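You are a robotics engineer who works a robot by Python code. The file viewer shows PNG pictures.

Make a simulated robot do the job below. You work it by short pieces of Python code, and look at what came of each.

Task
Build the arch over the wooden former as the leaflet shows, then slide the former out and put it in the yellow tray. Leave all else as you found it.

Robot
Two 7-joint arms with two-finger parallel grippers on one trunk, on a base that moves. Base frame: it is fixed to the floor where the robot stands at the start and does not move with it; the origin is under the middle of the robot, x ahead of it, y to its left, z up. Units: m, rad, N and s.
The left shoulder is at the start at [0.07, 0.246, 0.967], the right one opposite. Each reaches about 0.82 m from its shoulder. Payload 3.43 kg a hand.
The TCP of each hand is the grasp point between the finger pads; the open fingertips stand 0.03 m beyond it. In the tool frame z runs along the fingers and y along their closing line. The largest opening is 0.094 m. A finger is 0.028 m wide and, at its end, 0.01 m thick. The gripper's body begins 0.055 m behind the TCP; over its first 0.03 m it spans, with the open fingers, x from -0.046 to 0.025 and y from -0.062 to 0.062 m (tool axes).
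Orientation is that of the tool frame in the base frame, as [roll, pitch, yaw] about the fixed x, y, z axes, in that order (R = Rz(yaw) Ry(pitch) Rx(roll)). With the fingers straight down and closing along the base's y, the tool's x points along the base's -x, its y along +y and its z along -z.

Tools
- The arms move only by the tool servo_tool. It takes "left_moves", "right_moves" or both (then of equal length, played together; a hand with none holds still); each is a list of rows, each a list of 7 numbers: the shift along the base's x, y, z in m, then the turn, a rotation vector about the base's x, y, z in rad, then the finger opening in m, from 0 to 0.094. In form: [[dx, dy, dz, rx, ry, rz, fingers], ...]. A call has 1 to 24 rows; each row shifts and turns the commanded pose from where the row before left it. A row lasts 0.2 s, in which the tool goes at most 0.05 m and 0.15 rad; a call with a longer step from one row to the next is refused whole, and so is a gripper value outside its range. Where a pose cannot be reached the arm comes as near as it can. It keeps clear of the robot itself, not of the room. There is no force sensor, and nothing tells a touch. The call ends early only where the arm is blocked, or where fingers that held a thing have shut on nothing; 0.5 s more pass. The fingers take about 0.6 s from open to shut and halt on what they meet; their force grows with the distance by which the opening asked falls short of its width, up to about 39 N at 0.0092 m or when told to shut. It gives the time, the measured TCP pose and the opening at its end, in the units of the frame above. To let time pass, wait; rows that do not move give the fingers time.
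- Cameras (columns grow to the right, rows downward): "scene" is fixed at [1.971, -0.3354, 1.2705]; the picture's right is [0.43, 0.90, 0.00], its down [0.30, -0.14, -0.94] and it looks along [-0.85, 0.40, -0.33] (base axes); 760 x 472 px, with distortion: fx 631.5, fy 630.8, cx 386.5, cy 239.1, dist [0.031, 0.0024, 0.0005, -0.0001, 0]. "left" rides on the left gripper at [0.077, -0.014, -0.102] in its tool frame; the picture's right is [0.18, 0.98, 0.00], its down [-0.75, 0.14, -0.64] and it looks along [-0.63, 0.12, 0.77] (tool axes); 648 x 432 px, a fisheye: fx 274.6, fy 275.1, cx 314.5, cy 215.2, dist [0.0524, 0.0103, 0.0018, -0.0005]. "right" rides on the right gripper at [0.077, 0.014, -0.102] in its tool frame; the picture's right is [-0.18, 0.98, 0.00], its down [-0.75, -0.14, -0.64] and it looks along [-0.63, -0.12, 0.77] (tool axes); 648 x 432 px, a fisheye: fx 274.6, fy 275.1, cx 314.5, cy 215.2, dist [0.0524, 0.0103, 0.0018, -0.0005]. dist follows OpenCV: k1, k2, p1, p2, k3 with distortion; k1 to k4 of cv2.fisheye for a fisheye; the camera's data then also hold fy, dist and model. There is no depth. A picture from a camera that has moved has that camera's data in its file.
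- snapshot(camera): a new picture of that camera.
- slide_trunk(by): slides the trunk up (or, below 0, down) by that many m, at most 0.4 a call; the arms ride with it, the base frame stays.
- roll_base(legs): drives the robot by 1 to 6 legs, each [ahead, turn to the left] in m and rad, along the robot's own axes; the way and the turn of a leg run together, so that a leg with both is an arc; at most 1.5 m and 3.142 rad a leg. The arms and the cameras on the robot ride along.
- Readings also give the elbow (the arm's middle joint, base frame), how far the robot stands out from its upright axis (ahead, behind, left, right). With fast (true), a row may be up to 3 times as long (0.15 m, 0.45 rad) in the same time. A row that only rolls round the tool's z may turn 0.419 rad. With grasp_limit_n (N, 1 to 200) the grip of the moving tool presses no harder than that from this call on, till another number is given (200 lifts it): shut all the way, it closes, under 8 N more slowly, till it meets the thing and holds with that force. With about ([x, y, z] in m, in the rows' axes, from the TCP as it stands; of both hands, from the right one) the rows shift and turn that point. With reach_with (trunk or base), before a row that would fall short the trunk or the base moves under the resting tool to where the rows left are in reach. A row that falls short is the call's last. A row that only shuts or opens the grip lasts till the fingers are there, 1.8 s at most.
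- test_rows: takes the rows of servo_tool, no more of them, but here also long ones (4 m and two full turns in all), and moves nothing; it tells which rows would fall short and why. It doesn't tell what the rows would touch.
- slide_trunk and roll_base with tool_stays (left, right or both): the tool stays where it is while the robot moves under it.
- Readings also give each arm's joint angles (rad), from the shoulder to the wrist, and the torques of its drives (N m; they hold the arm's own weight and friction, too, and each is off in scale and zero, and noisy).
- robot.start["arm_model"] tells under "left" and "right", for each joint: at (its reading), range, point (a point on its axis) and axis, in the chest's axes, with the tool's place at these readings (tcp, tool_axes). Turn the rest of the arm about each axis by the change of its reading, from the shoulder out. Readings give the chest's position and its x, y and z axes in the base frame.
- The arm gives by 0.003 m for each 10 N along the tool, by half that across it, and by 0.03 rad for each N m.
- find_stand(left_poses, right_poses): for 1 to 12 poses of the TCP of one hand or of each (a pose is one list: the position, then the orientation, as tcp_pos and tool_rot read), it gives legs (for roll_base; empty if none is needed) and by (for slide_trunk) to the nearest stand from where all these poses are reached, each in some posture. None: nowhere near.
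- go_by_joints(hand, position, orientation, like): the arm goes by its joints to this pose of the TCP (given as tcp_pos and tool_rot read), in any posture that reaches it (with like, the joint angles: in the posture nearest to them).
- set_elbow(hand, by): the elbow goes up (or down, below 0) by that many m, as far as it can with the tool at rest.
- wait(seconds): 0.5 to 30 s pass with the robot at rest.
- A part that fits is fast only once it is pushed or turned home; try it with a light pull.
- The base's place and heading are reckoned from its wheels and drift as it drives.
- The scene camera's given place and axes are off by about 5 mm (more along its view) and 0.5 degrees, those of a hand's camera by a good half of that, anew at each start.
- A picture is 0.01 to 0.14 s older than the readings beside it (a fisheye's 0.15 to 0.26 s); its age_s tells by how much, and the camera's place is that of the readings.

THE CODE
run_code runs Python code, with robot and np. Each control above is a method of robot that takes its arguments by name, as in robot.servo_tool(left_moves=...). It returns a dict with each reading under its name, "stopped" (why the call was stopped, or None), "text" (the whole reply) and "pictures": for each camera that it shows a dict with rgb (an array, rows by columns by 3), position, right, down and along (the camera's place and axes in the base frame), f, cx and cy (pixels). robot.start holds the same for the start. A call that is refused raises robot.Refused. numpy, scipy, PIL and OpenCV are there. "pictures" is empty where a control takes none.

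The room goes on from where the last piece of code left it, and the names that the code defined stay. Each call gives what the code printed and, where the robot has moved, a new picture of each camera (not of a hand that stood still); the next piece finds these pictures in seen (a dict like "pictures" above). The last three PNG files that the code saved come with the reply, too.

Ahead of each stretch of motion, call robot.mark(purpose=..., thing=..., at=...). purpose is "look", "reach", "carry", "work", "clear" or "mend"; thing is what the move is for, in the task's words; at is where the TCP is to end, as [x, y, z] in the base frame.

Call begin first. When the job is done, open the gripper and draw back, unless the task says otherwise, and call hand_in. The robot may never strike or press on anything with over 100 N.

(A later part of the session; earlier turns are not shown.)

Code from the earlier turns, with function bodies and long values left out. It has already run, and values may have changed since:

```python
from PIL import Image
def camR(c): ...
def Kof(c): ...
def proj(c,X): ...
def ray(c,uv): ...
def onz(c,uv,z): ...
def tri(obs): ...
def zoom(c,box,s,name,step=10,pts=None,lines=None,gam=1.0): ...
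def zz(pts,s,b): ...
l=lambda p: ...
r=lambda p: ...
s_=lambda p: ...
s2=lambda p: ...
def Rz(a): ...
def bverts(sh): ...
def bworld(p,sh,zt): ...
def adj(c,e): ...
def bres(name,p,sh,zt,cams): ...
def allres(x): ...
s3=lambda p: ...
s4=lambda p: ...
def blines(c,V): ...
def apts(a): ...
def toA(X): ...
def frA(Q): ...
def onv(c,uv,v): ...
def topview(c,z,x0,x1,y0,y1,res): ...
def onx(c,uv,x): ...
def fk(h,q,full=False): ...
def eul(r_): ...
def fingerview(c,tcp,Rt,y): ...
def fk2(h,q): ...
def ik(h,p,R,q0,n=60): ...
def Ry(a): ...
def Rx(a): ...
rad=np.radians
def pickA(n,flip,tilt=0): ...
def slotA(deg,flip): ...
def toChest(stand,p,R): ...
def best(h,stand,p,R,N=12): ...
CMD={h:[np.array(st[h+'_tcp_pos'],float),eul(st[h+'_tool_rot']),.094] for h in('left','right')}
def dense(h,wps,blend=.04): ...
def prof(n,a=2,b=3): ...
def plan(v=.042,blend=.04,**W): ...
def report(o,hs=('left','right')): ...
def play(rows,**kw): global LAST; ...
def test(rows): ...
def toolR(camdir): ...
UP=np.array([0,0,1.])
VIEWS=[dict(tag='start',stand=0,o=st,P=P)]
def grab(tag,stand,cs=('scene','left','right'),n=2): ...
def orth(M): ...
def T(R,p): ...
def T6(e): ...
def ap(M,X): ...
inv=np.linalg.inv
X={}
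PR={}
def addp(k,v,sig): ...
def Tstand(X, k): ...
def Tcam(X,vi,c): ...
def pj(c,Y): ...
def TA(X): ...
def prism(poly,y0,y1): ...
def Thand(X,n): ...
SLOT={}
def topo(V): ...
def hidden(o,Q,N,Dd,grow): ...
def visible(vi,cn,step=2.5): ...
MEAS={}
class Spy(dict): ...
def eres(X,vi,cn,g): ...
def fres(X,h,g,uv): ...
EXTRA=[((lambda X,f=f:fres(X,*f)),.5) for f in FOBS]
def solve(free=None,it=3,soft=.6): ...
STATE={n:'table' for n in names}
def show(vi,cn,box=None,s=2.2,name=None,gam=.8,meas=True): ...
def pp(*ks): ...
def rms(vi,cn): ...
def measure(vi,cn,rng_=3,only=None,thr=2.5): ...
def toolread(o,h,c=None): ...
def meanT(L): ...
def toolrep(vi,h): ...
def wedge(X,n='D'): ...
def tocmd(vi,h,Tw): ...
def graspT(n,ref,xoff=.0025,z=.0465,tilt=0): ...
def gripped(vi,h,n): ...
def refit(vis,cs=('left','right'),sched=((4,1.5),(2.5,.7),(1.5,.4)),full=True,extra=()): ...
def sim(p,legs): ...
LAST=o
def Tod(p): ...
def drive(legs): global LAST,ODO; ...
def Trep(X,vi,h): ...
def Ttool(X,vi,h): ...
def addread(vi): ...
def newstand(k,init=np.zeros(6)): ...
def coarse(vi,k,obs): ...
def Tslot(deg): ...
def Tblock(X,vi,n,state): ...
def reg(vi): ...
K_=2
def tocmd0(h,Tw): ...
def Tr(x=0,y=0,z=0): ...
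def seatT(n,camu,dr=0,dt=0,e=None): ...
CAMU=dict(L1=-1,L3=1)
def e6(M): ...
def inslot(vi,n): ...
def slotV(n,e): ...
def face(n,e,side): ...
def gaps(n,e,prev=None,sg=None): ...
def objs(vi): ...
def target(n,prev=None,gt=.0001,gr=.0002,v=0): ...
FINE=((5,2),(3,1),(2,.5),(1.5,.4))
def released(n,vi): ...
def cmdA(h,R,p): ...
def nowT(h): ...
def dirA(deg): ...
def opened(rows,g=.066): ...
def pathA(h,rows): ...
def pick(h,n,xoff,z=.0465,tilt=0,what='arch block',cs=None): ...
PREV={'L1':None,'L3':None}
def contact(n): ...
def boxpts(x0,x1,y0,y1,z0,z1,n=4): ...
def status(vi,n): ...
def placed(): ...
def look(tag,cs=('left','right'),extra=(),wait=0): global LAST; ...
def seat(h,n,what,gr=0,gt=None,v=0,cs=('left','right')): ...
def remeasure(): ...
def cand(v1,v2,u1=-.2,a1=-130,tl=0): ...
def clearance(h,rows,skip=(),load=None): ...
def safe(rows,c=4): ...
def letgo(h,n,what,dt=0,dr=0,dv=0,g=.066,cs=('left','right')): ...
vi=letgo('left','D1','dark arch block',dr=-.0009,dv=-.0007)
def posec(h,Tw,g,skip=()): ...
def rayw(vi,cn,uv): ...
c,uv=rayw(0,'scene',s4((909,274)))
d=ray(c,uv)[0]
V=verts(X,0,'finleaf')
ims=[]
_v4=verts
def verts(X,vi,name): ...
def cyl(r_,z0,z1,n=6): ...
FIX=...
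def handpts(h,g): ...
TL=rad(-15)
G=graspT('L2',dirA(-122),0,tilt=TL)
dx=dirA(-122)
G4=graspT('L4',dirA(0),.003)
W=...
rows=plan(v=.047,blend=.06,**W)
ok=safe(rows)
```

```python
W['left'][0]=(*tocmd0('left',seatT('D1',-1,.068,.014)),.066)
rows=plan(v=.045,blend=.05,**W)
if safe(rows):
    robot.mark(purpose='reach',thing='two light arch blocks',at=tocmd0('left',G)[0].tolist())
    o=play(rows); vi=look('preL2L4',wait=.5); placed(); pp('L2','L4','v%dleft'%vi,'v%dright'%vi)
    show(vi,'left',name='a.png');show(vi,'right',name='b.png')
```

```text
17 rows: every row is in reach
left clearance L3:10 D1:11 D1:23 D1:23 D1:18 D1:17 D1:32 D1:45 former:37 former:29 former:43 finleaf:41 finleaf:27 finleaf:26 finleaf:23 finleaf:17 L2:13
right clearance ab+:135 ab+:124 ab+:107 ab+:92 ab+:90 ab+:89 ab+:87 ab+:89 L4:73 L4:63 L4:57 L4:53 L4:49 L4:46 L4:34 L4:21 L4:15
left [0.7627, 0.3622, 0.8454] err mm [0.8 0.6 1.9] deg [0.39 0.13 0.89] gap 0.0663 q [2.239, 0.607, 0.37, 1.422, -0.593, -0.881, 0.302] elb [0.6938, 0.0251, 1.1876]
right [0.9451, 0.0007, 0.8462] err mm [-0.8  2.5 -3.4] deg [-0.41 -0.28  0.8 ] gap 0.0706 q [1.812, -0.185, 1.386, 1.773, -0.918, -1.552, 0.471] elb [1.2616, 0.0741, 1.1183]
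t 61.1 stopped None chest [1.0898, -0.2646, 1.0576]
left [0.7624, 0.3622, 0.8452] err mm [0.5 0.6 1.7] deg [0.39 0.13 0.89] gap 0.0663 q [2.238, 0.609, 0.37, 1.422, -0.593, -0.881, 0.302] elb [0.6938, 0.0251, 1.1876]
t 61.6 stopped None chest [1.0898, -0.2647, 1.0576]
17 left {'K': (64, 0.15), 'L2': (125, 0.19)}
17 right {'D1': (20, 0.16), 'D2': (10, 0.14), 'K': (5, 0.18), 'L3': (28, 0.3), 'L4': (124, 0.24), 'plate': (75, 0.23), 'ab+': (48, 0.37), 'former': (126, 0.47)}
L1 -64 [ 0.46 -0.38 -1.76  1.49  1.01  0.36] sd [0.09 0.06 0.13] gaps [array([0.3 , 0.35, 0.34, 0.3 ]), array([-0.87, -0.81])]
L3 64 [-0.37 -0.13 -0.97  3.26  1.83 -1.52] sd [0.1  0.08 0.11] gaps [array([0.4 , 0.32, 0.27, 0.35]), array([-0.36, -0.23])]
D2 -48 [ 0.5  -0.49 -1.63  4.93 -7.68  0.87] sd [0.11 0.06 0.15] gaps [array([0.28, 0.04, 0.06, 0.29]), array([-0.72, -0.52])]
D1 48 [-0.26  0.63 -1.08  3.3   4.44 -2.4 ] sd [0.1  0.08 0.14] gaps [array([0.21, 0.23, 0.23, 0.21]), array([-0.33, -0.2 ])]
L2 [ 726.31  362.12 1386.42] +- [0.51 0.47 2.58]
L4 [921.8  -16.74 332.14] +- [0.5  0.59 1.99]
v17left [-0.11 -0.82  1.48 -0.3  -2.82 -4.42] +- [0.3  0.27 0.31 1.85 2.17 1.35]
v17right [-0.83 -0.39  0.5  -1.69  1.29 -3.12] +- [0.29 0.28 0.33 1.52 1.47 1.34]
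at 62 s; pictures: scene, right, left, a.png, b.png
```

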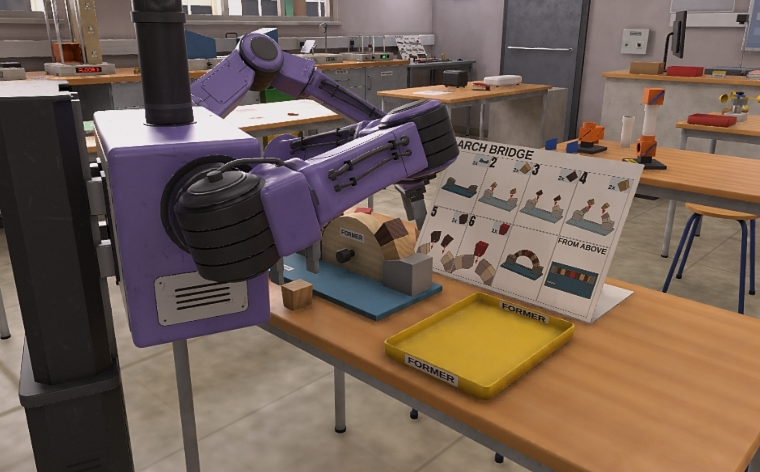

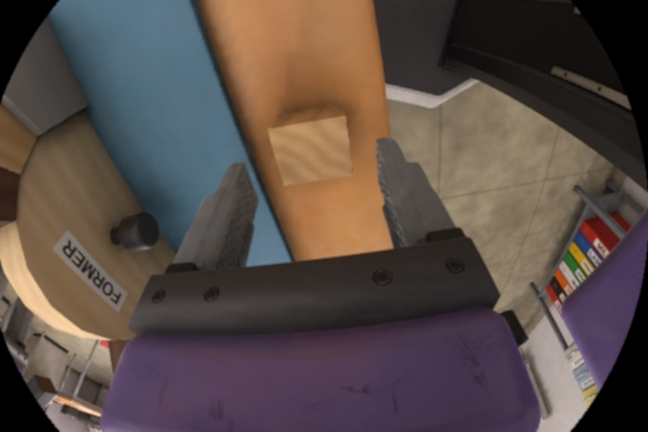

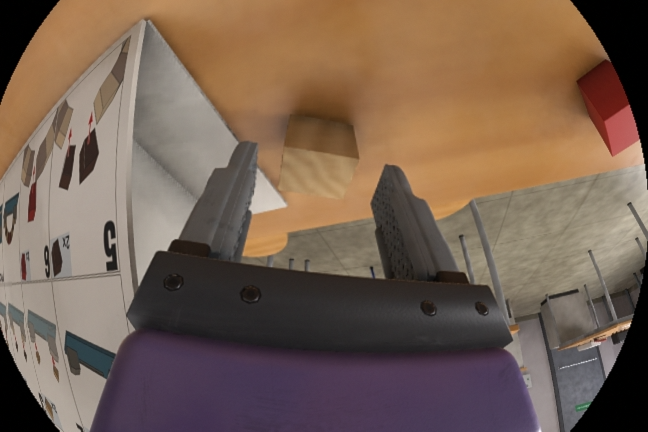

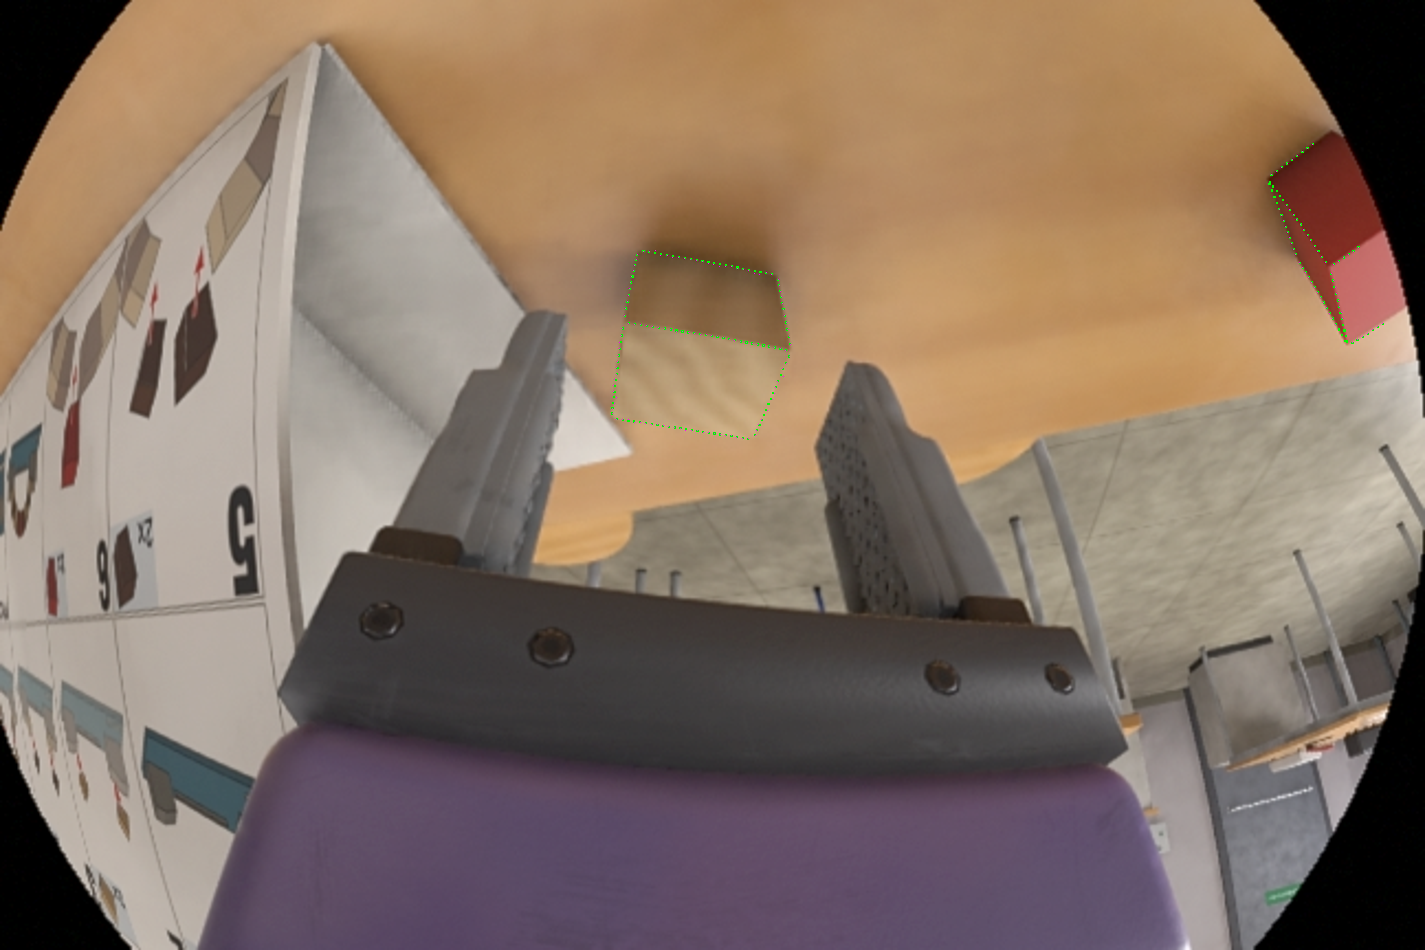

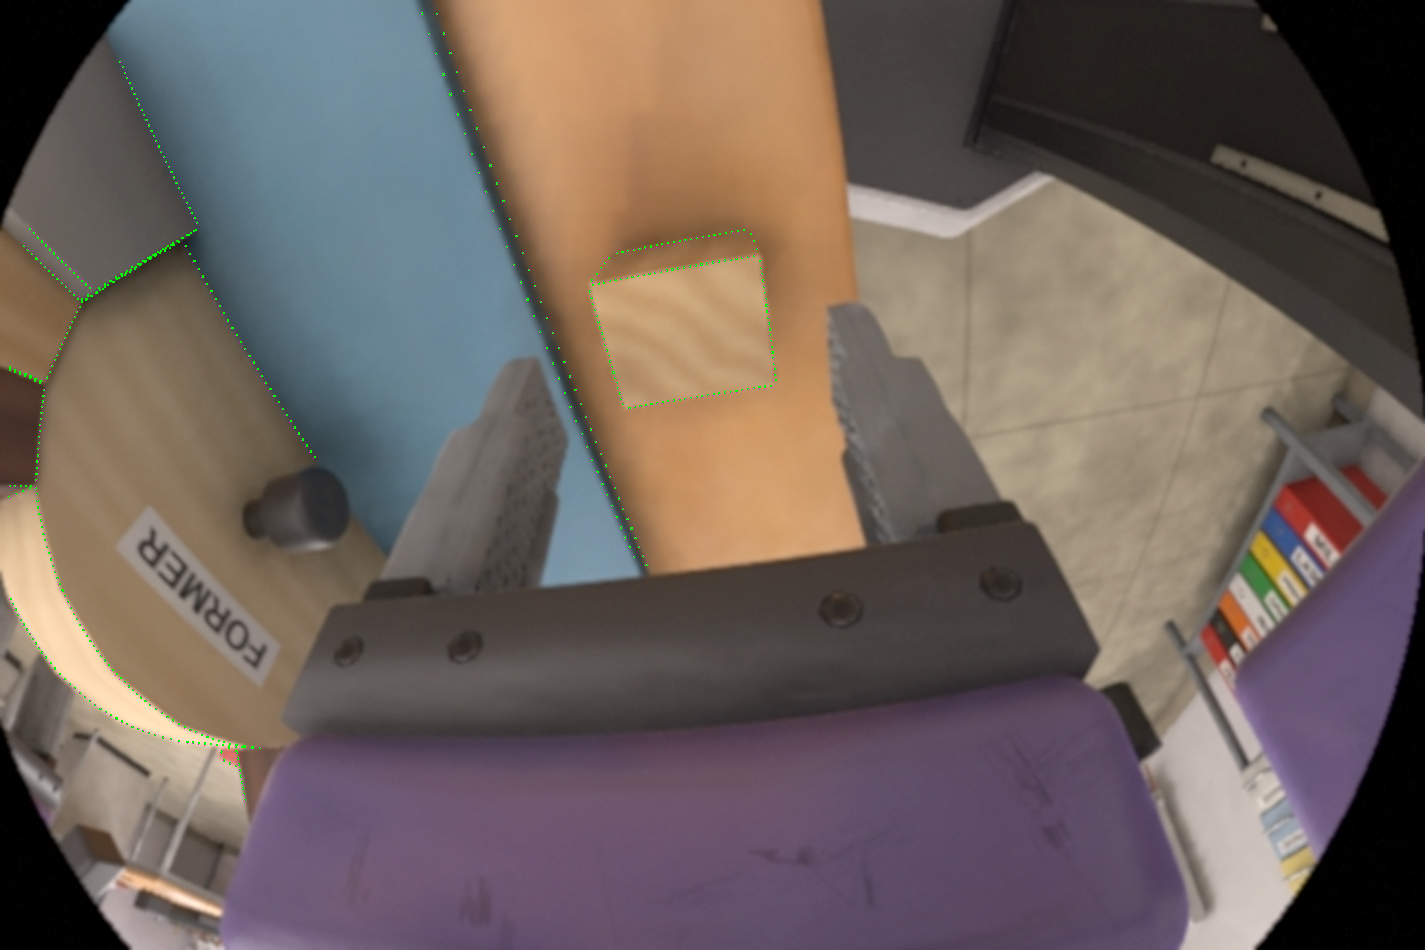

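```python
def newfp(name,first):
    old=VIEWS[first-1]['state'].get('fp','fp'); addp(name,X[old],[.003,.003,.03])
    EXTRA.append(((lambda X:(X[name]-X[old])/[.0005,.0005,.005]),1.))
    for V in VIEWS[first:]: V['state']['fp']=name
    STATE['fp']=name
newfp('fp1',6); newfp('fp2',10); refit([17],sched=((2,.5),(1.5,.4))); pp('fp','fp1','fp2','fs','ab','sh'); placed()
vi=17
pl,Rl=tocmd(vi,'left',graspT('L2',dirA(-122),0,tilt=TL)); pr,Rr=tocmd(vi,'right',graspT('L4',dirA(0),.002))
rows=plan(v=.02,left=[(pl,Rl,.062)],right=[(pr+.025*UP,Rr,.066),(pr,Rr,.062)])
if safe(rows):
    rows={h:np.r_[r_,[[0,0,0,0,0,0,.062]],[[0,0,0,0,0,0,0]]] for h,r_ in rows.items()}
    robot.mark(purpose='reach',thing='two light arch blocks',at=pl.tolist()); o=play(rows,grasp_limit_n=15)
    grab('gripL2L4',K_); vi+=1; reg(vi); gripped(vi,'left','L2'); gripped(vi,'right','L4'); refit([vi],sched=FINE,extra=['hL2','hL4']); pp('hL2','hL4')
```

```text
17 left {'K': (64, 0.15), 'L2': (125, 0.19)}
17 right {'D1': (20, 0.14), 'D2': (9, 0.11), 'K': (5, 0.2), 'L3': (28, 0.33), 'L4': (124, 0.23), 'plate': (75, 0.24), 'ab+': (48, 0.34), 'former': (129, 0.44)}
fp [ 0.31 -0.09 -0.66] +- [0.12 0.1  1.28]
fp1 [0.06 0.08 0.14] +- [0.31 0.17 2.04]
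fp2 [-0.33  0.08  1.6 ] +- [0.15 0.06 1.04]
fs [99.43 33.07 19.82 95.5 ] +- [0.13 0.14 0.04 5.  ]
ab [ 95.39 171.63  29.81  64.74  78.85 138.46] +- [0.1  0.11 0.03 0.1  0.09 0.16]
sh [38.99 27.59 44.74 41.32] +- [0.06 0.08 0.06 0.09]
L1 -64 [ 0.46 -0.38 -1.76  1.36  1.28  0.36] sd [0.09 0.06 0.13] gaps [array([0.3 , 0.35, 0.35, 0.29]), array([-1.27, -1.22])]
L3 64 [-0.37 -0.1  -1.03  3.39  1.86 -1.53] sd [0.1  0.08 0.11] gaps [array([0.39, 0.31, 0.26, 0.34]), array([0.  , 0.14])]
D2 -48 [ 0.48 -0.49 -1.62  5.   -7.18  0.97] sd [0.11 0.06 0.15] gaps [array([0.26, 0.03, 0.05, 0.28]), array([-1.04, -0.84])]
D1 48 [-0.26  0.67 -1.15  3.32  4.5  -2.39] sd [0.1  0.08 0.14] gaps [array([0.2 , 0.21, 0.22, 0.2 ]), array([-0.05,  0.08])]
4 rows: every row is in reach
left clearance L2:10 L2:9 L2:8 L2:8
right clearance L4:11 L4:10 L4:9 plate:6
left [0.7653, 0.3863, 0.8077] err mm [-1.   0.7  2.6] deg [-0.15 -0.1   0.48] gap 0.0464 q [2.066, 0.555, 0.431, 1.255, -0.548, -0.876, 0.236] elb [0.7056, 0.0481, 1.1534]
right [0.9474, -0.0004, 0.8064] err mm [-0.5  1.3 -3.8] deg [-0.2  -0.16  0.5 ] gap 0.044 q [1.745, -0.194, 1.312, 1.777, -1.03, -1.484, 0.475] elb [1.2597, 0.0766, 1.0993]
t 64.2 stopped None chest [1.0884, -0.2658, 1.0564]
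18 left {'L2': (167, 0.49)}
18 right {'D2': (5, 0.13), 'L4': (128, 0.24), 'plate': (32, 0.4), 'ab+': (28, 0.55), 'former': (54, 0.29)}
hL2 [ -6.47  -0.24  -2.57   4.06 256.49  -0.64] +- [0.22 0.12 0.31 2.75 2.85 2.57]
hL4 [-0.64  0.15 -2.08  0.6   0.87  0.32] +- [0.22 0.12 0.35 2.63 2.32 2.53]
at 64 s; pictures: scene, right, left
```

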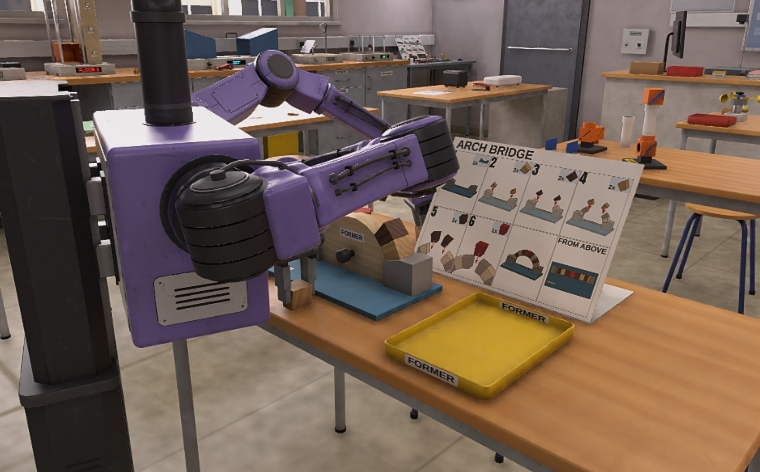

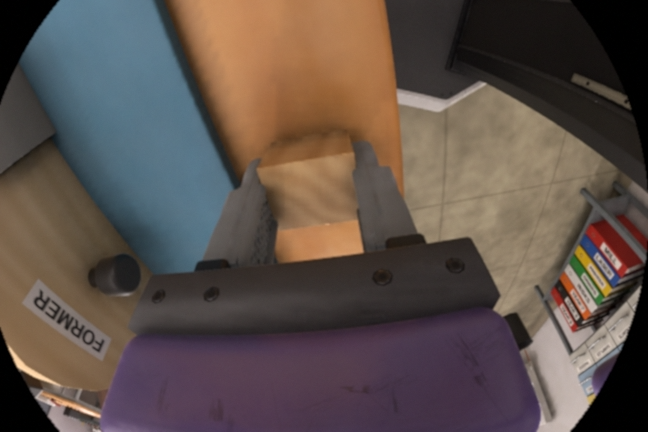

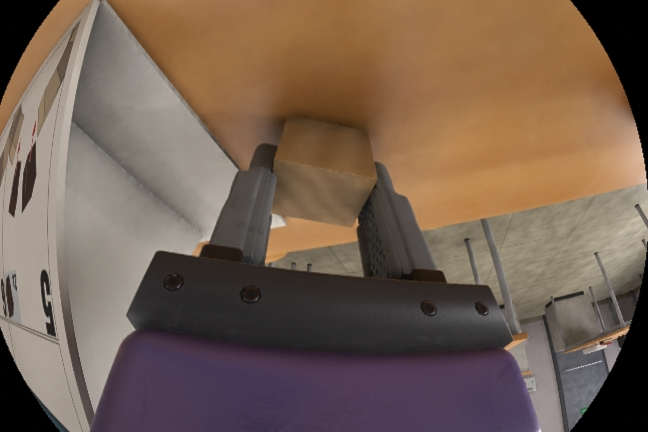

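```python
PR['hL2']=(PR['hL2'][0],np.array([.003,.002,.003,.05,.03,.08]))
refit([18],sched=FINE,extra=['hL2']); pp('hL2','hL4','v18left','v18right','fp2')
a=show(18,'left',(240,100,400,240),4.6,meas=False); b=zoom(VIEWS[18]['P']['left'],(240,100,400,240),4.6,None,0,gam=.8); c_=zoom(VIEWS[2]['P']['left'],(240,100,400,240),4.6,None,0,gam=.8); d=show(18,'right',(240,100,400,240),4.6)
Image.fromarray(np.vstack([np.hstack([a,b]),np.hstack([c_,d])])).save('a.png'); show(18,'right',(0,0,260,420),3,'b.png'); print(LAST['text'])
```

```text
18 left {'L2': (154, 0.2)}
18 right {'D2': (5, 0.13), 'L4': (127, 0.24), 'plate': (32, 0.41), 'ab+': (28, 0.55), 'former': (54, 0.29)}
hL2 [ -6.54   0.01  -2.35  41.09 253.35  -5.72] +- [0.21 0.13 0.29 3.9  2.67 5.03]
hL4 [-0.64  0.15 -2.11  0.55  0.9   0.31] +- [0.23 0.12 0.35 2.64 2.32 2.53]
v18left [ 0.01  0.02 -0.2   2.25  4.41 -0.87] +- [0.32 0.58 0.33 2.9  2.47 2.9 ]
v18right [ 0.45  0.54  0.01 -2.03  0.38  2.07] +- [0.31 0.27 0.34 1.71 1.81 1.6 ]
fp2 [-0.35  0.1   1.84] +- [0.15 0.06 1.03]
time: 64.2
left_tcp_pos: [0.7653, 0.3863, 0.8077]
left_tool_rot: [-3.137, 0.255, -1.793]
left_finger_gap: 0.0464
left_joint angles: [2.066, 0.555, 0.431, 1.255, -0.548, -0.876, 0.236]
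left_joint torques: [14.49, -3.63, 4.78, -4.44, 0.16, 0.05, 0.02]
left_elbow: [0.7056, 0.0481, 1.1534]
right_tcp_pos: [0.9474, -0.0004, 0.8064]
right_tool_rot: [-3.139, 0.003, 0.294]
right_finger_gap: 0.044
right_joint angles: [1.745, -0.194, 1.312, 1.777, -1.03, -1.484, 0.475]
right_joint torques: [12.13, 2.52, 7.99, -1.05, -0.12, -0.02, 0.07]
right_elbow: [1.2597, 0.0766, 1.0993]
left joints allow a turn about the tool's z of: [3.491, -3.491]
right joints allow a turn about the tool's z of: [1.92, -3.84]
trunk travel left (down, up): [-0.637, 0.203]
robot x, y, heading: [1.0881, -0.2666, 1.543]
stands out: [0.675, 0.272, 0.463, 0.31]
chest position: [1.0884, -0.2658, 1.0564]
chest axes: [[0.0223, 0.9998, 0.0004], [-0.9998, 0.0223, -0.0001], [-0.0001, -0.0004, 1.0]]
at 64 s; pictures: a.png, b.png
```

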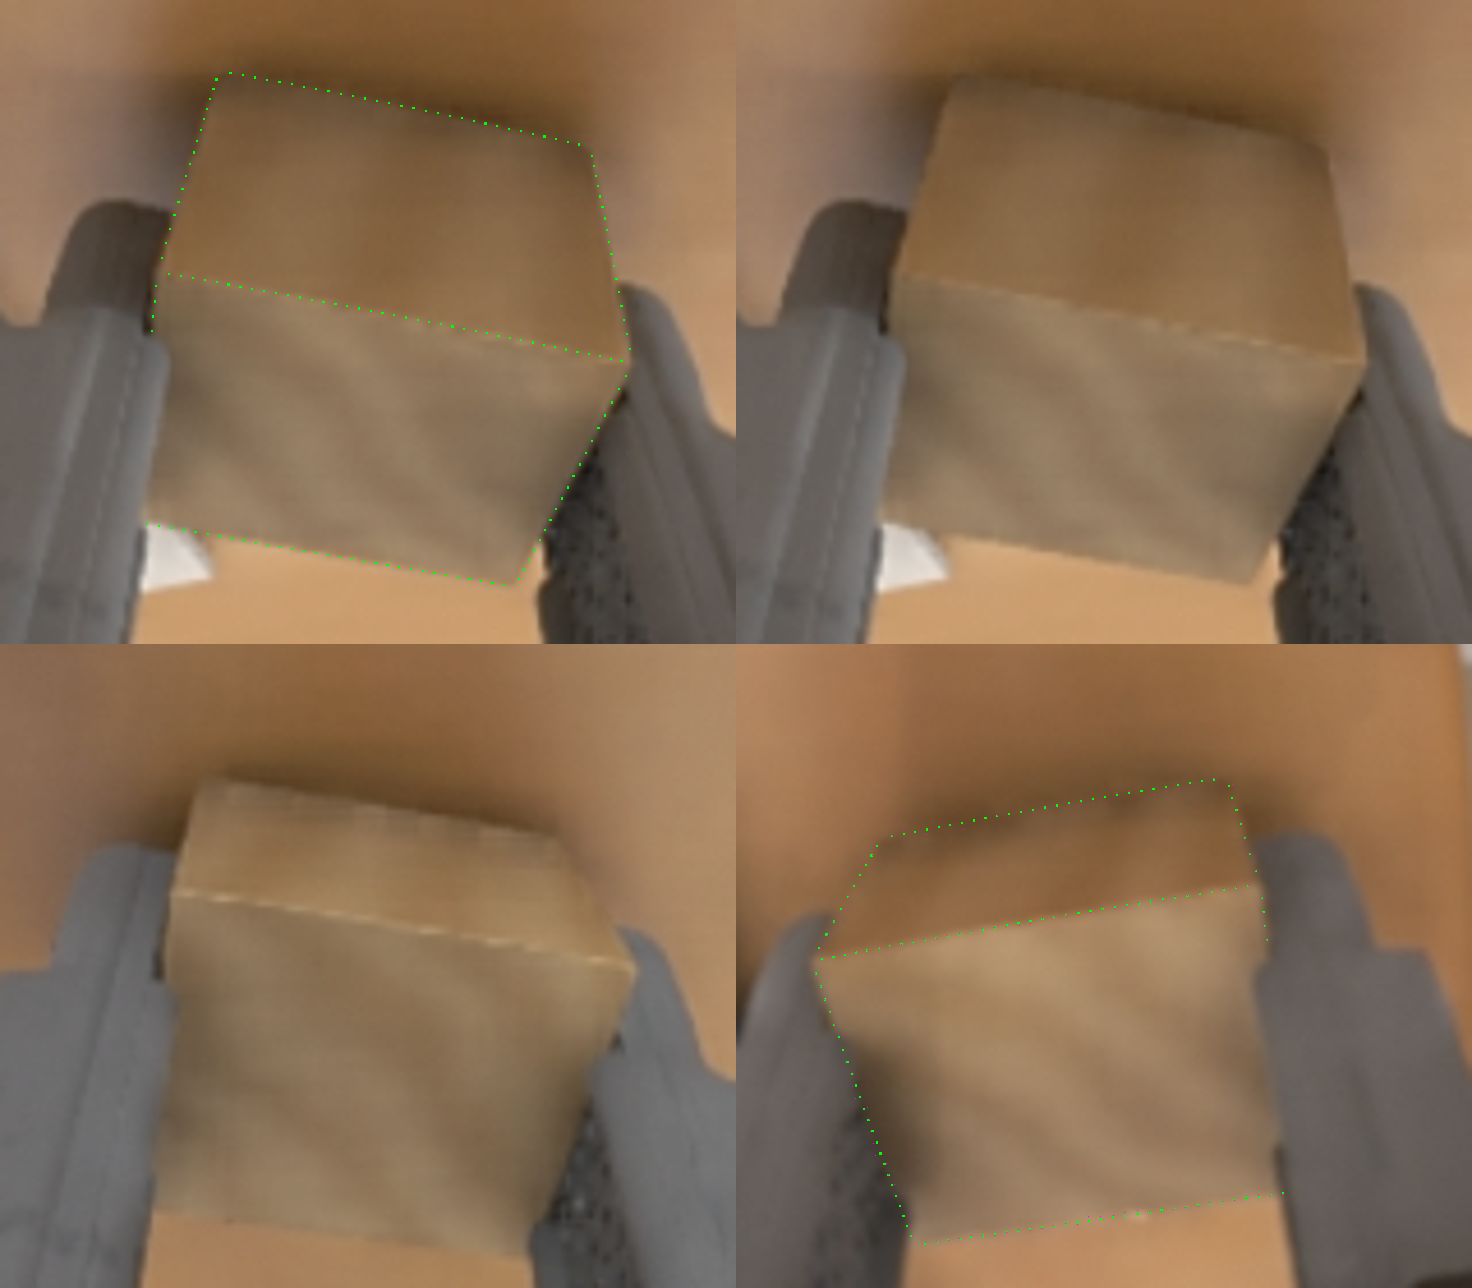

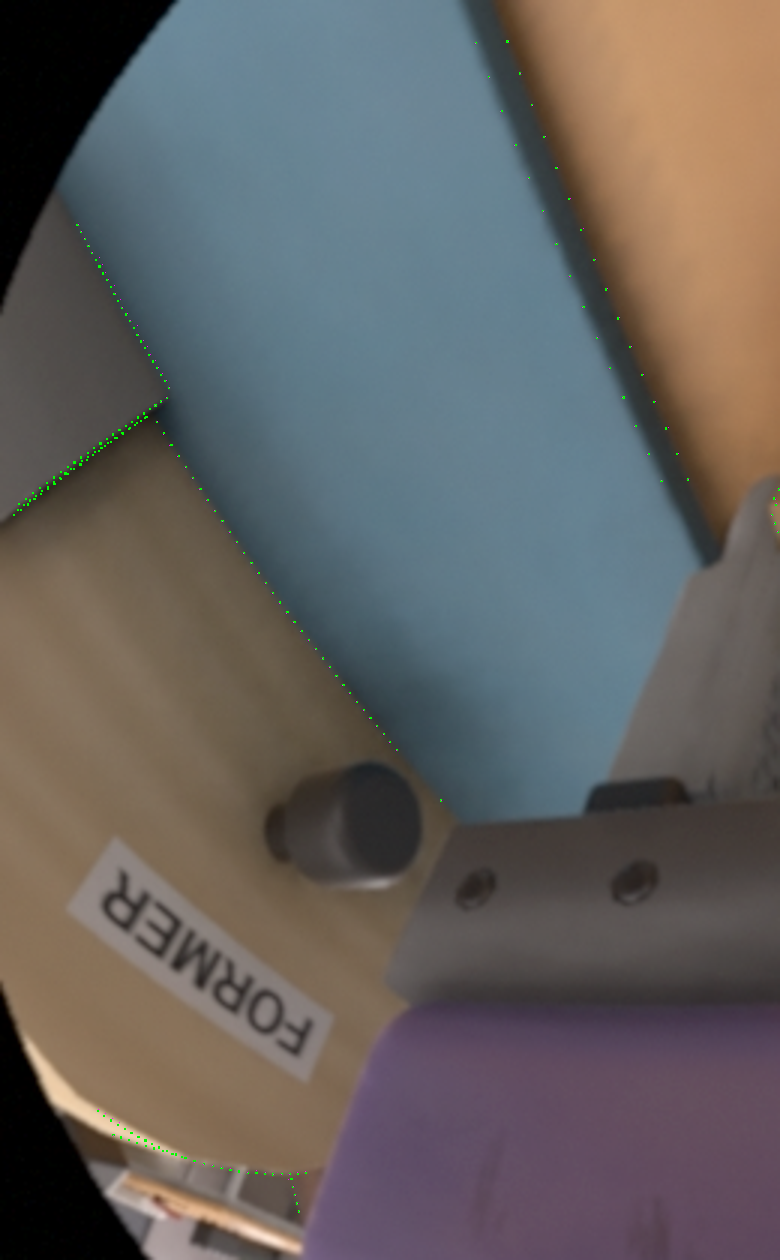

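```python
EXTRA.pop(-2); MEAS.pop((18,'left')); PR['hL2']=(X['hL2'].copy(),np.array([.0005,.001,.0005,.04,.012,.02]))
SLOT.update(L2=-32,L4=32); CAMU.update(L2=-1,L4=1); PREV.update(L2='D2',L4='D1')
Gn=nowT('left')
W={'left':[(*tocmd0('left',Tr(*(dx*.045+.07*UP))@Gn),0),(*tocmd0('left',Tr(*(dirA(90)*.035))@seatT('L2',-1,.06,.005)),0),(*tocmd0('left',seatT('L2',-1,.03,.012)),0),(*tocmd0('left',seatT('L2',-1,.007,.007)),0)],
   'right':[(CMD['right'][0]+.07*UP,CMD['right'][1],0),(*tocmd0('right',Tr(*(dirA(-90)*.035))@seatT('L4',1,.06,.005)),0),(*tocmd0('right',seatT('L4',1,.03,.012)),0),(*tocmd0('right',seatT('L4',1,.007,.007)),0)]}
rows=plan(v=.042,blend=.05,**W)
if safe(rows):
    robot.mark(purpose='carry',thing='two light arch blocks',at=tocmd0('left',seatT('L2',-1))[0].tolist())
    o=play(rows,grasp_limit_n=22); vi=look('preplaceL2L4',extra=['hL2'],wait=.5); placed(); status(vi,'L2'); status(vi,'L4'); pp('hL2','hL4','g0','fs','fp2')
    show(vi,'left',(140,0,520,280),3.8,name='a.png',gam=.6);show(vi,'right',(140,0,520,280),3.8,name='b.png',gam=.6)
```

```text
16 rows: every row is in reach
left clearance finleaf:8 finleaf:10 finleaf:16 finleaf:27 D2:39 L1:47 D2:44 D2:41 D2:31 D2:24 D2:20 D2:11 D2:12 D2:14 D2:11 D2:8
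right clearance plate:14 plate:17 plate:26 plate:42 plate:60 knob:53 D1:47 D1:40 D1:22 D1:14 D1:11 D1:12 D1:14 D1:14 D1:10 D1:8
left [0.7949, 0.1441, 0.9269] err mm [-0.3  2.4  1.3] deg [-0.07 -0.02  0.72] gap 0.0443 q [2.594, 1.927, 0.698, 2.173, -0.674, -1.562, -0.382] elb [0.5667, -0.207, 0.9749]
right [0.9371, 0.1921, 0.9289] err mm [-1.   2.  -2.7] deg [ 0.17 -0.11  0.46] gap 0.0441 q [1.538, 0.079, 1.702, 1.351, -0.85, -1.485, -0.274] elb [1.3345, 0.0898, 1.0519]
t 68.0 stopped None chest [1.0885, -0.2653, 1.0569]
left [0.7947, 0.1441, 0.9268] err mm [-0.5  2.4  1.2] deg [-0.09 -0.09  0.79] gap 0.0443 q [2.594, 1.927, 0.7, 2.173, -0.674, -1.562, -0.382] elb [0.5667, -0.207, 0.9749]
t 68.5 stopped None chest [1.0898, -0.2644, 1.0565]
19 left {'D2': (155, 0.14), 'L1': (81, 0.1), 'L2': (102, 0.19), 'L4': (25, 0.09), 'plate': (57, 0.05)}
19 right {'D1': (136, 0.13), 'K': (11, 0.14), 'L2': (19, 0.27), 'L3': (70, 0.16), 'L4': (108, 0.21), 'plate': (51, 0.05), 'ab+': (17, 0.14)}
L1 -64 [ 0.43 -0.39 -1.72  1.63  1.8   0.14] sd [0.09 0.06 0.12] gaps [array([0.27, 0.34, 0.34, 0.27]), array([-1.23, -1.16])]
L3 64 [-0.35 -0.09 -1.    3.26  0.64 -1.55] sd [0.1  0.07 0.11] gaps [array([0.36, 0.33, 0.28, 0.31]), array([0.04, 0.17])]
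D2 -48 [ 0.43 -0.45 -1.55  3.73 -6.61  1.  ] sd [0.09 0.06 0.13] gaps [array([0.25, 0.01, 0.01, 0.25]), array([-0.94, -0.79])]
D1 48 [-0.18  0.66 -1.11  4.28  5.21 -1.85] sd [0.09 0.07 0.13] gaps [array([0.15, 0.07, 0.11, 0.19]), array([-0.01,  0.16])]
L2 in slot [  5.31   0.92   3.36 -52.45 -16.69  -9.51] gaps [array([5.77, 5.46, 5.63, 5.93]), array([5.04, 2.94])]
L4 in slot [-6.82  0.79  6.98  1.07  1.6   1.25] gaps [array([7.83, 8.09, 8.26, 8.  ]), array([8.16, 8.2 ])]
hL2 [ -7.61  -0.17  -3.56 -13.43 234.57 -11.4 ] +- [0.21 0.13 0.26 4.67 3.75 3.43]
hL4 [-0.61  0.15 -1.87  0.5   0.41  0.68] +- [0.2  0.11 0.31 2.28 2.12 2.17]
g0 [0.22] +- [0.07]
fs [99.43 33.05 19.82 95.5 ] +- [0.13 0.14 0.04 5.  ]
fp2 [-0.33  0.09  1.87] +- [0.15 0.06 1.03]
at 69 s; pictures: scene, right, left, a.png, b.png
```

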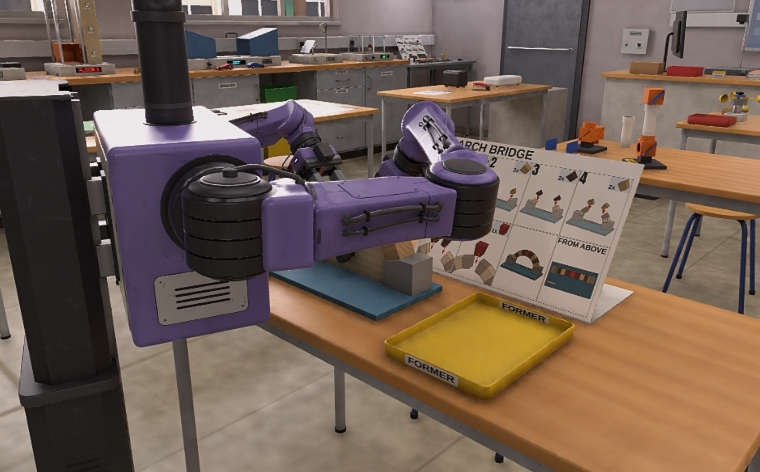

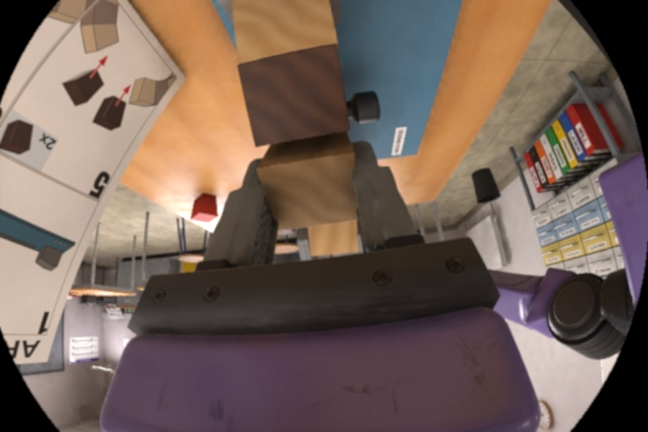

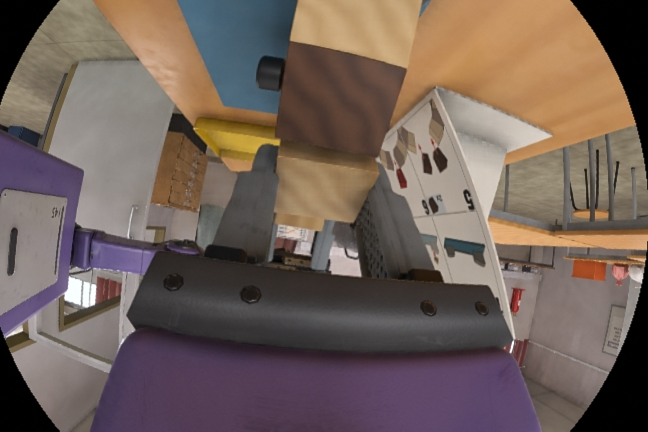

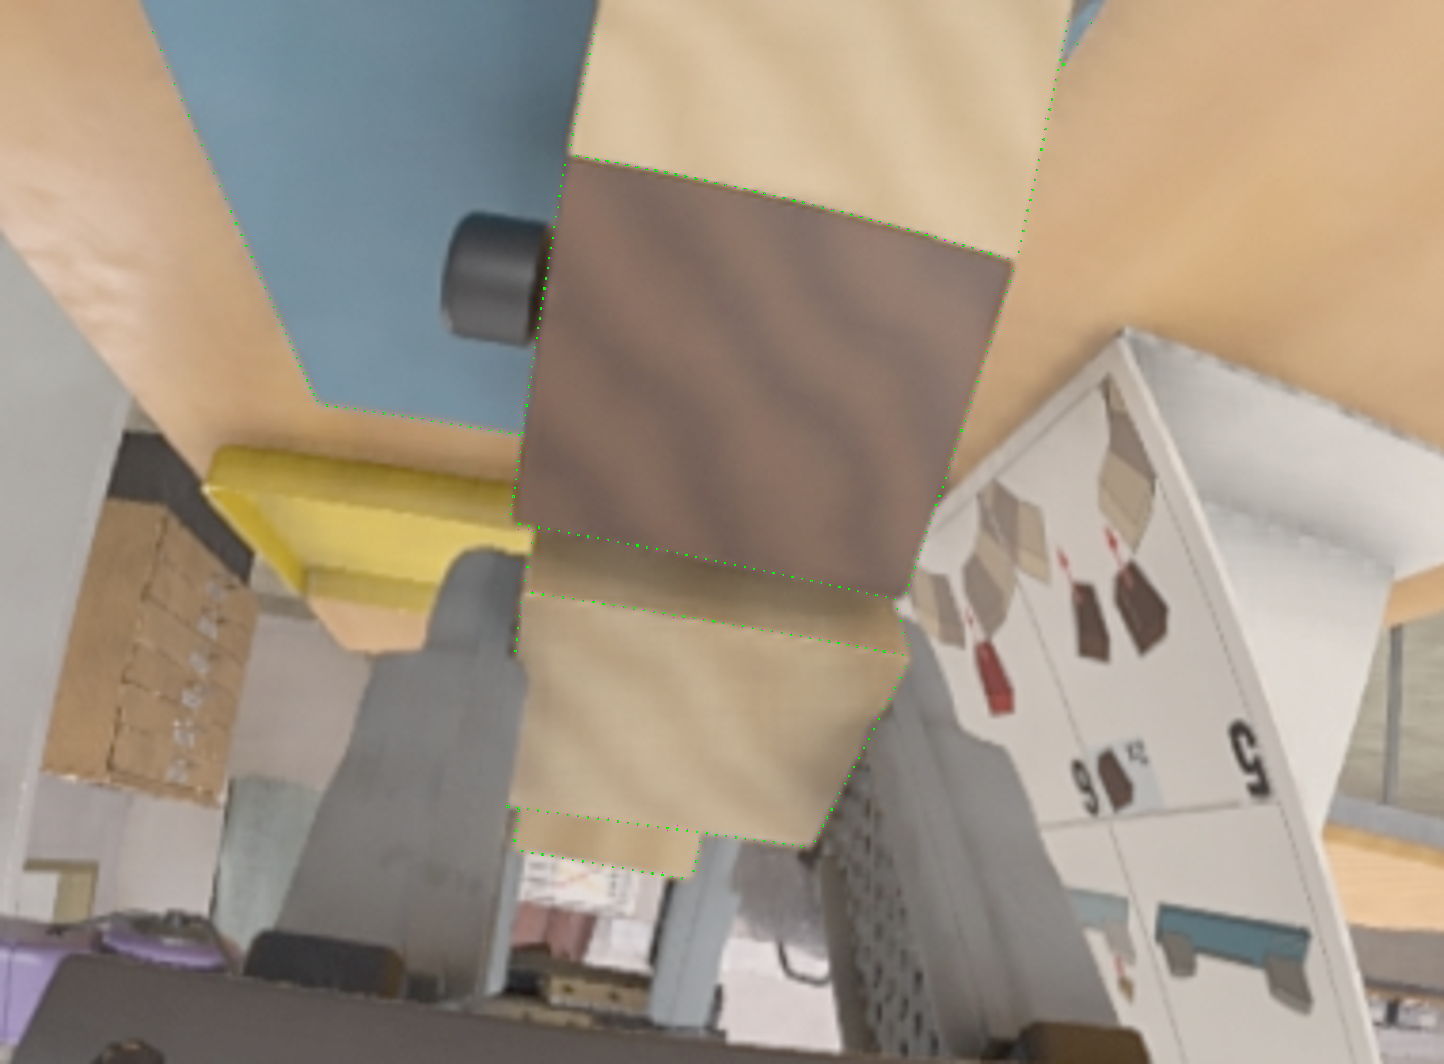

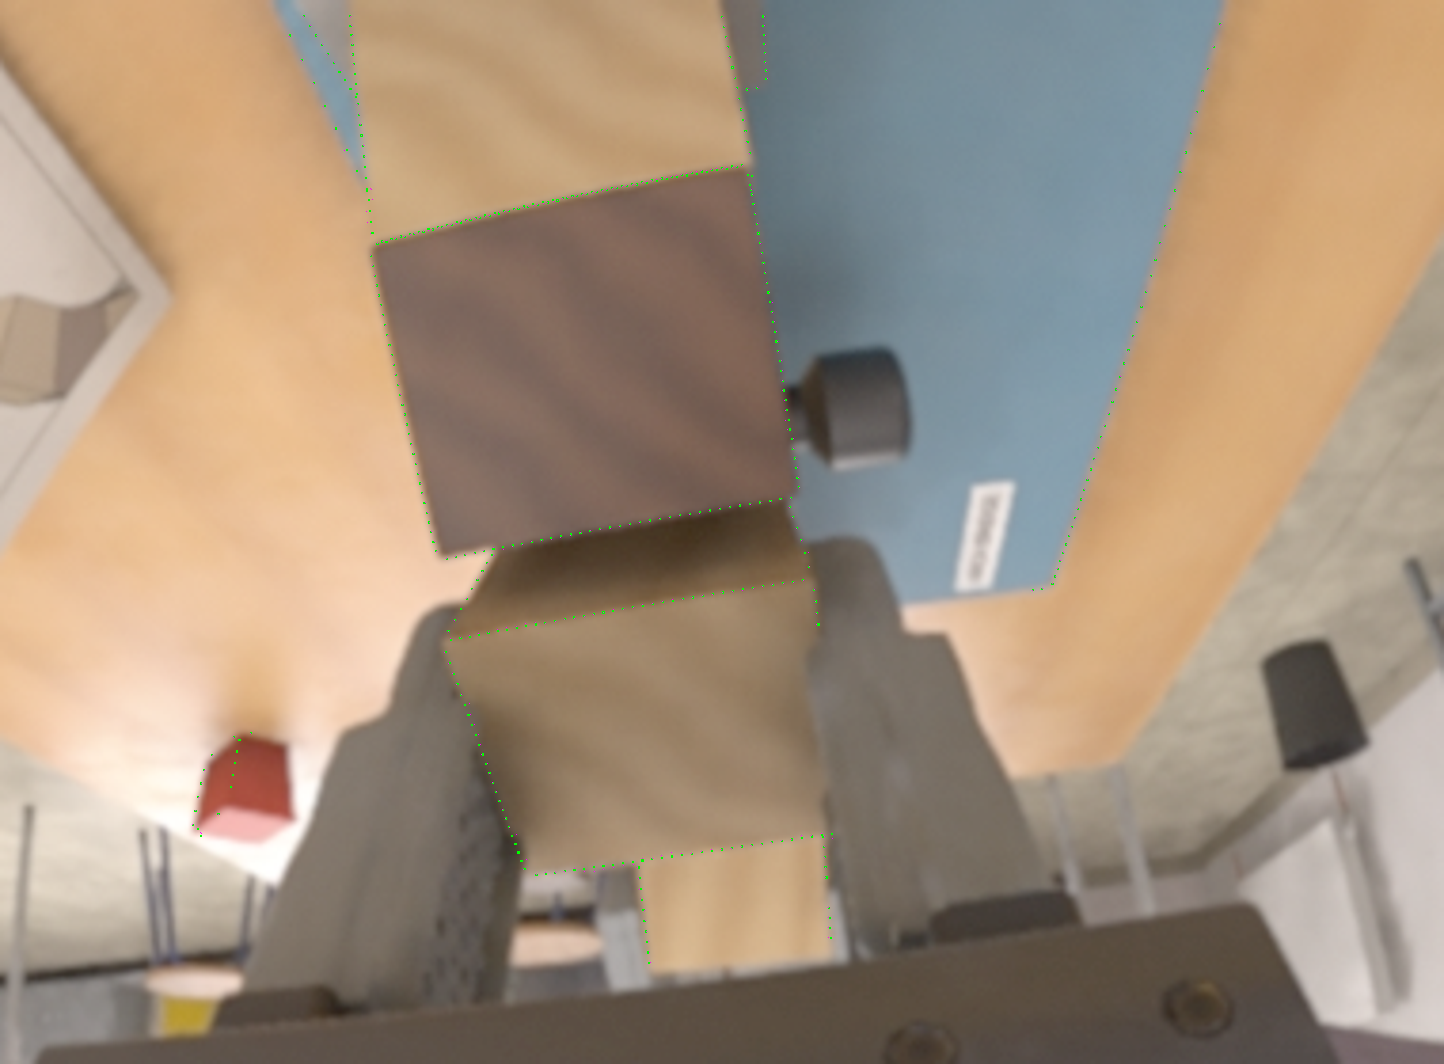

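```python
m=PR['hL2'][0].copy(); m[[1,3,5]]=0; PR['hL2']=(m,np.array([.001,.0003,.001,.003,.025,.003]))
refit([vi],sched=((2,.5),(1.5,.4)),extra=['hL2']); pp('hL2'); status(vi,'L2'); status(vi,'L4')
W={}
for h,n,gr,v in(('left','L2',-.0003,-.0001),('right','L4',.0001,.0005)):
    e=target(n,PREV[n],gt=.0004,gr=gr,v=v); print(n,e*1e3); W[h]=[(*tocmd(vi,h,seatT(n,CAMU[n],.0015,.002,e=e)),0),(*tocmd(vi,h,seatT(n,CAMU[n],e=e)),0)]
rows=plan(v=.007,**W)
robot.mark(purpose='carry',thing='two light arch blocks',at=W['left'][-1][0].tolist())
o=play(rows); vi=look('seatL2L4',wait=.5); placed(); status(vi,'L2'); status(vi,'L4'); pp('hL2','v19left','v20left','v19right','v20right')
show(vi,'left',(140,0,520,280),3.8,name='a.png',gam=.6);show(vi,'right',(140,0,520,280),3.8,name='b.png',gam=.6)
```

```text
19 left {'D2': (155, 0.14), 'L1': (81, 0.1), 'L2': (102, 0.24), 'L4': (25, 0.06), 'plate': (57, 0.05)}
19 right {'D1': (136, 0.12), 'K': (10, 0.08), 'L2': (20, 0.27), 'L3': (70, 0.15), 'L4': (108, 0.21), 'plate': (51, 0.06), 'ab+': (17, 0.15)}
hL2 [ -7.57   0.06  -3.95  -2.41 232.82  -2.87] +- [0.22 0.11 0.29 2.54 4.03 2.32]
L2 in slot [  5.5    1.17   3.18 -42.65 -18.09   0.23] gaps [array([6.13, 5.75, 5.55, 5.93]), array([4.69, 2.98])]
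L4 in slot [-6.82  0.86  6.95  0.52  1.14  1.09] gaps [array([7.81, 8.08, 8.25, 7.98]), array([8.15, 8.17])]
L2 [ 0.6104 -0.1    -1.1362  0.     -9.2044  0.    ]
L4 [-0.2995  0.5    -1.1125  0.      7.6674  0.    ]
left [0.7931, 0.1405, 0.9207] err mm [-1.4  1.7  1.1] deg [-0.11 -0.15  0.58] gap 0.0443 q [2.578, 1.967, 0.719, 2.208, -0.73, -1.553, -0.377] elb [0.5722, -0.2159, 0.9665]
right [0.9386, 0.1937, 0.9168] err mm [-1.   3.5 -4.4] deg [ 0.02 -0.25  0.54] gap 0.0441 q [1.508, 0.082, 1.712, 1.353, -0.871, -1.487, -0.279] elb [1.3348, 0.0914, 1.0427]
t 70.0 stopped None chest [1.0902, -0.2654, 1.0561]
left [0.7932, 0.1404, 0.9207] err mm [-1.3  1.6  1.1] deg [-0.11 -0.15  0.58] gap 0.0443 q [2.578, 1.967, 0.717, 2.208, -0.73, -1.552, -0.377] elb [0.5722, -0.2159, 0.9665]
t 70.5 stopped None chest [1.0903, -0.2654, 1.0561]
20 left {'D2': (151, 0.21), 'L1': (94, 0.09), 'L2': (96, 0.24), 'L4': (18, 0.28), 'plate': (60, 0.06), 'ab-': (5, 0.11)}
20 right {'D1': (144, 0.29), 'D3': (4, 0.2), 'K': (11, 0.14), 'L2': (18, 0.24), 'L3': (89, 0.13), 'L4': (90, 0.28), 'plate': (50, 0.09), 'ab+': (25, 0.35)}
L1 -64 [ 0.45 -0.39 -1.74  2.14  1.98  0.04] sd [0.09 0.06 0.12] gaps [array([0.27, 0.33, 0.34, 0.28]), array([-1.27, -1.19])]
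L3 64 [-0.4  -0.05 -1.08  1.67  1.12 -1.51] sd [0.1  0.06 0.1 ] gaps [array([0.4 , 0.33, 0.28, 0.34]), array([0.03, 0.09])]
D2 -48 [ 0.44 -0.43 -1.55  4.04 -6.02  0.69] sd [0.09 0.05 0.13] gaps [array([0.24, 0.  , 0.01, 0.25]), array([-0.96, -0.8 ])]
D1 48 [-0.21  0.69 -1.09  3.78  5.79 -2.01] sd [0.09 0.07 0.13] gaps [array([0.17, 0.07, 0.08, 0.18]), array([0.03, 0.18])]
L2 in slot [ 1.93 -0.15 -0.67 -3.97 -9.08 -5.1 ] gaps [array([1.67, 1.64, 1.89, 1.93]), array([0.24, 0.08])]
L4 in slot [-0.31  0.86 -1.4  -4.55  6.85 -0.65] gaps [array([0.31, 0.36, 0.41, 0.36]), array([-0.08, -0.26])]
hL2 [ -7.61   0.01  -3.99  -3.72 235.4   -5.3 ] +- [0.21 0.1  0.26 2.26 3.1  2.  ]
v19left [ 1.23  1.05  1.36 -1.62  2.3  -2.19] +- [0.21 0.19 0.23 1.2  1.18 1.27]
v20left [-0.12  1.05  1.3   1.72 -0.16 -0.57] +- [0.21 0.19 0.23 1.24 1.19 1.26]
v19right [ 0.13 -0.64  0.06  0.62 -0.4  -0.19] +- [0.23 0.22 0.25 1.26 1.3  1.2 ]
v20right [ 0.1  -1.11  0.38 -3.91 -0.28  1.64] +- [0.22 0.22 0.24 1.23 1.2  1.19]
at 70 s; pictures: scene, right, left, a.png, b.png
```

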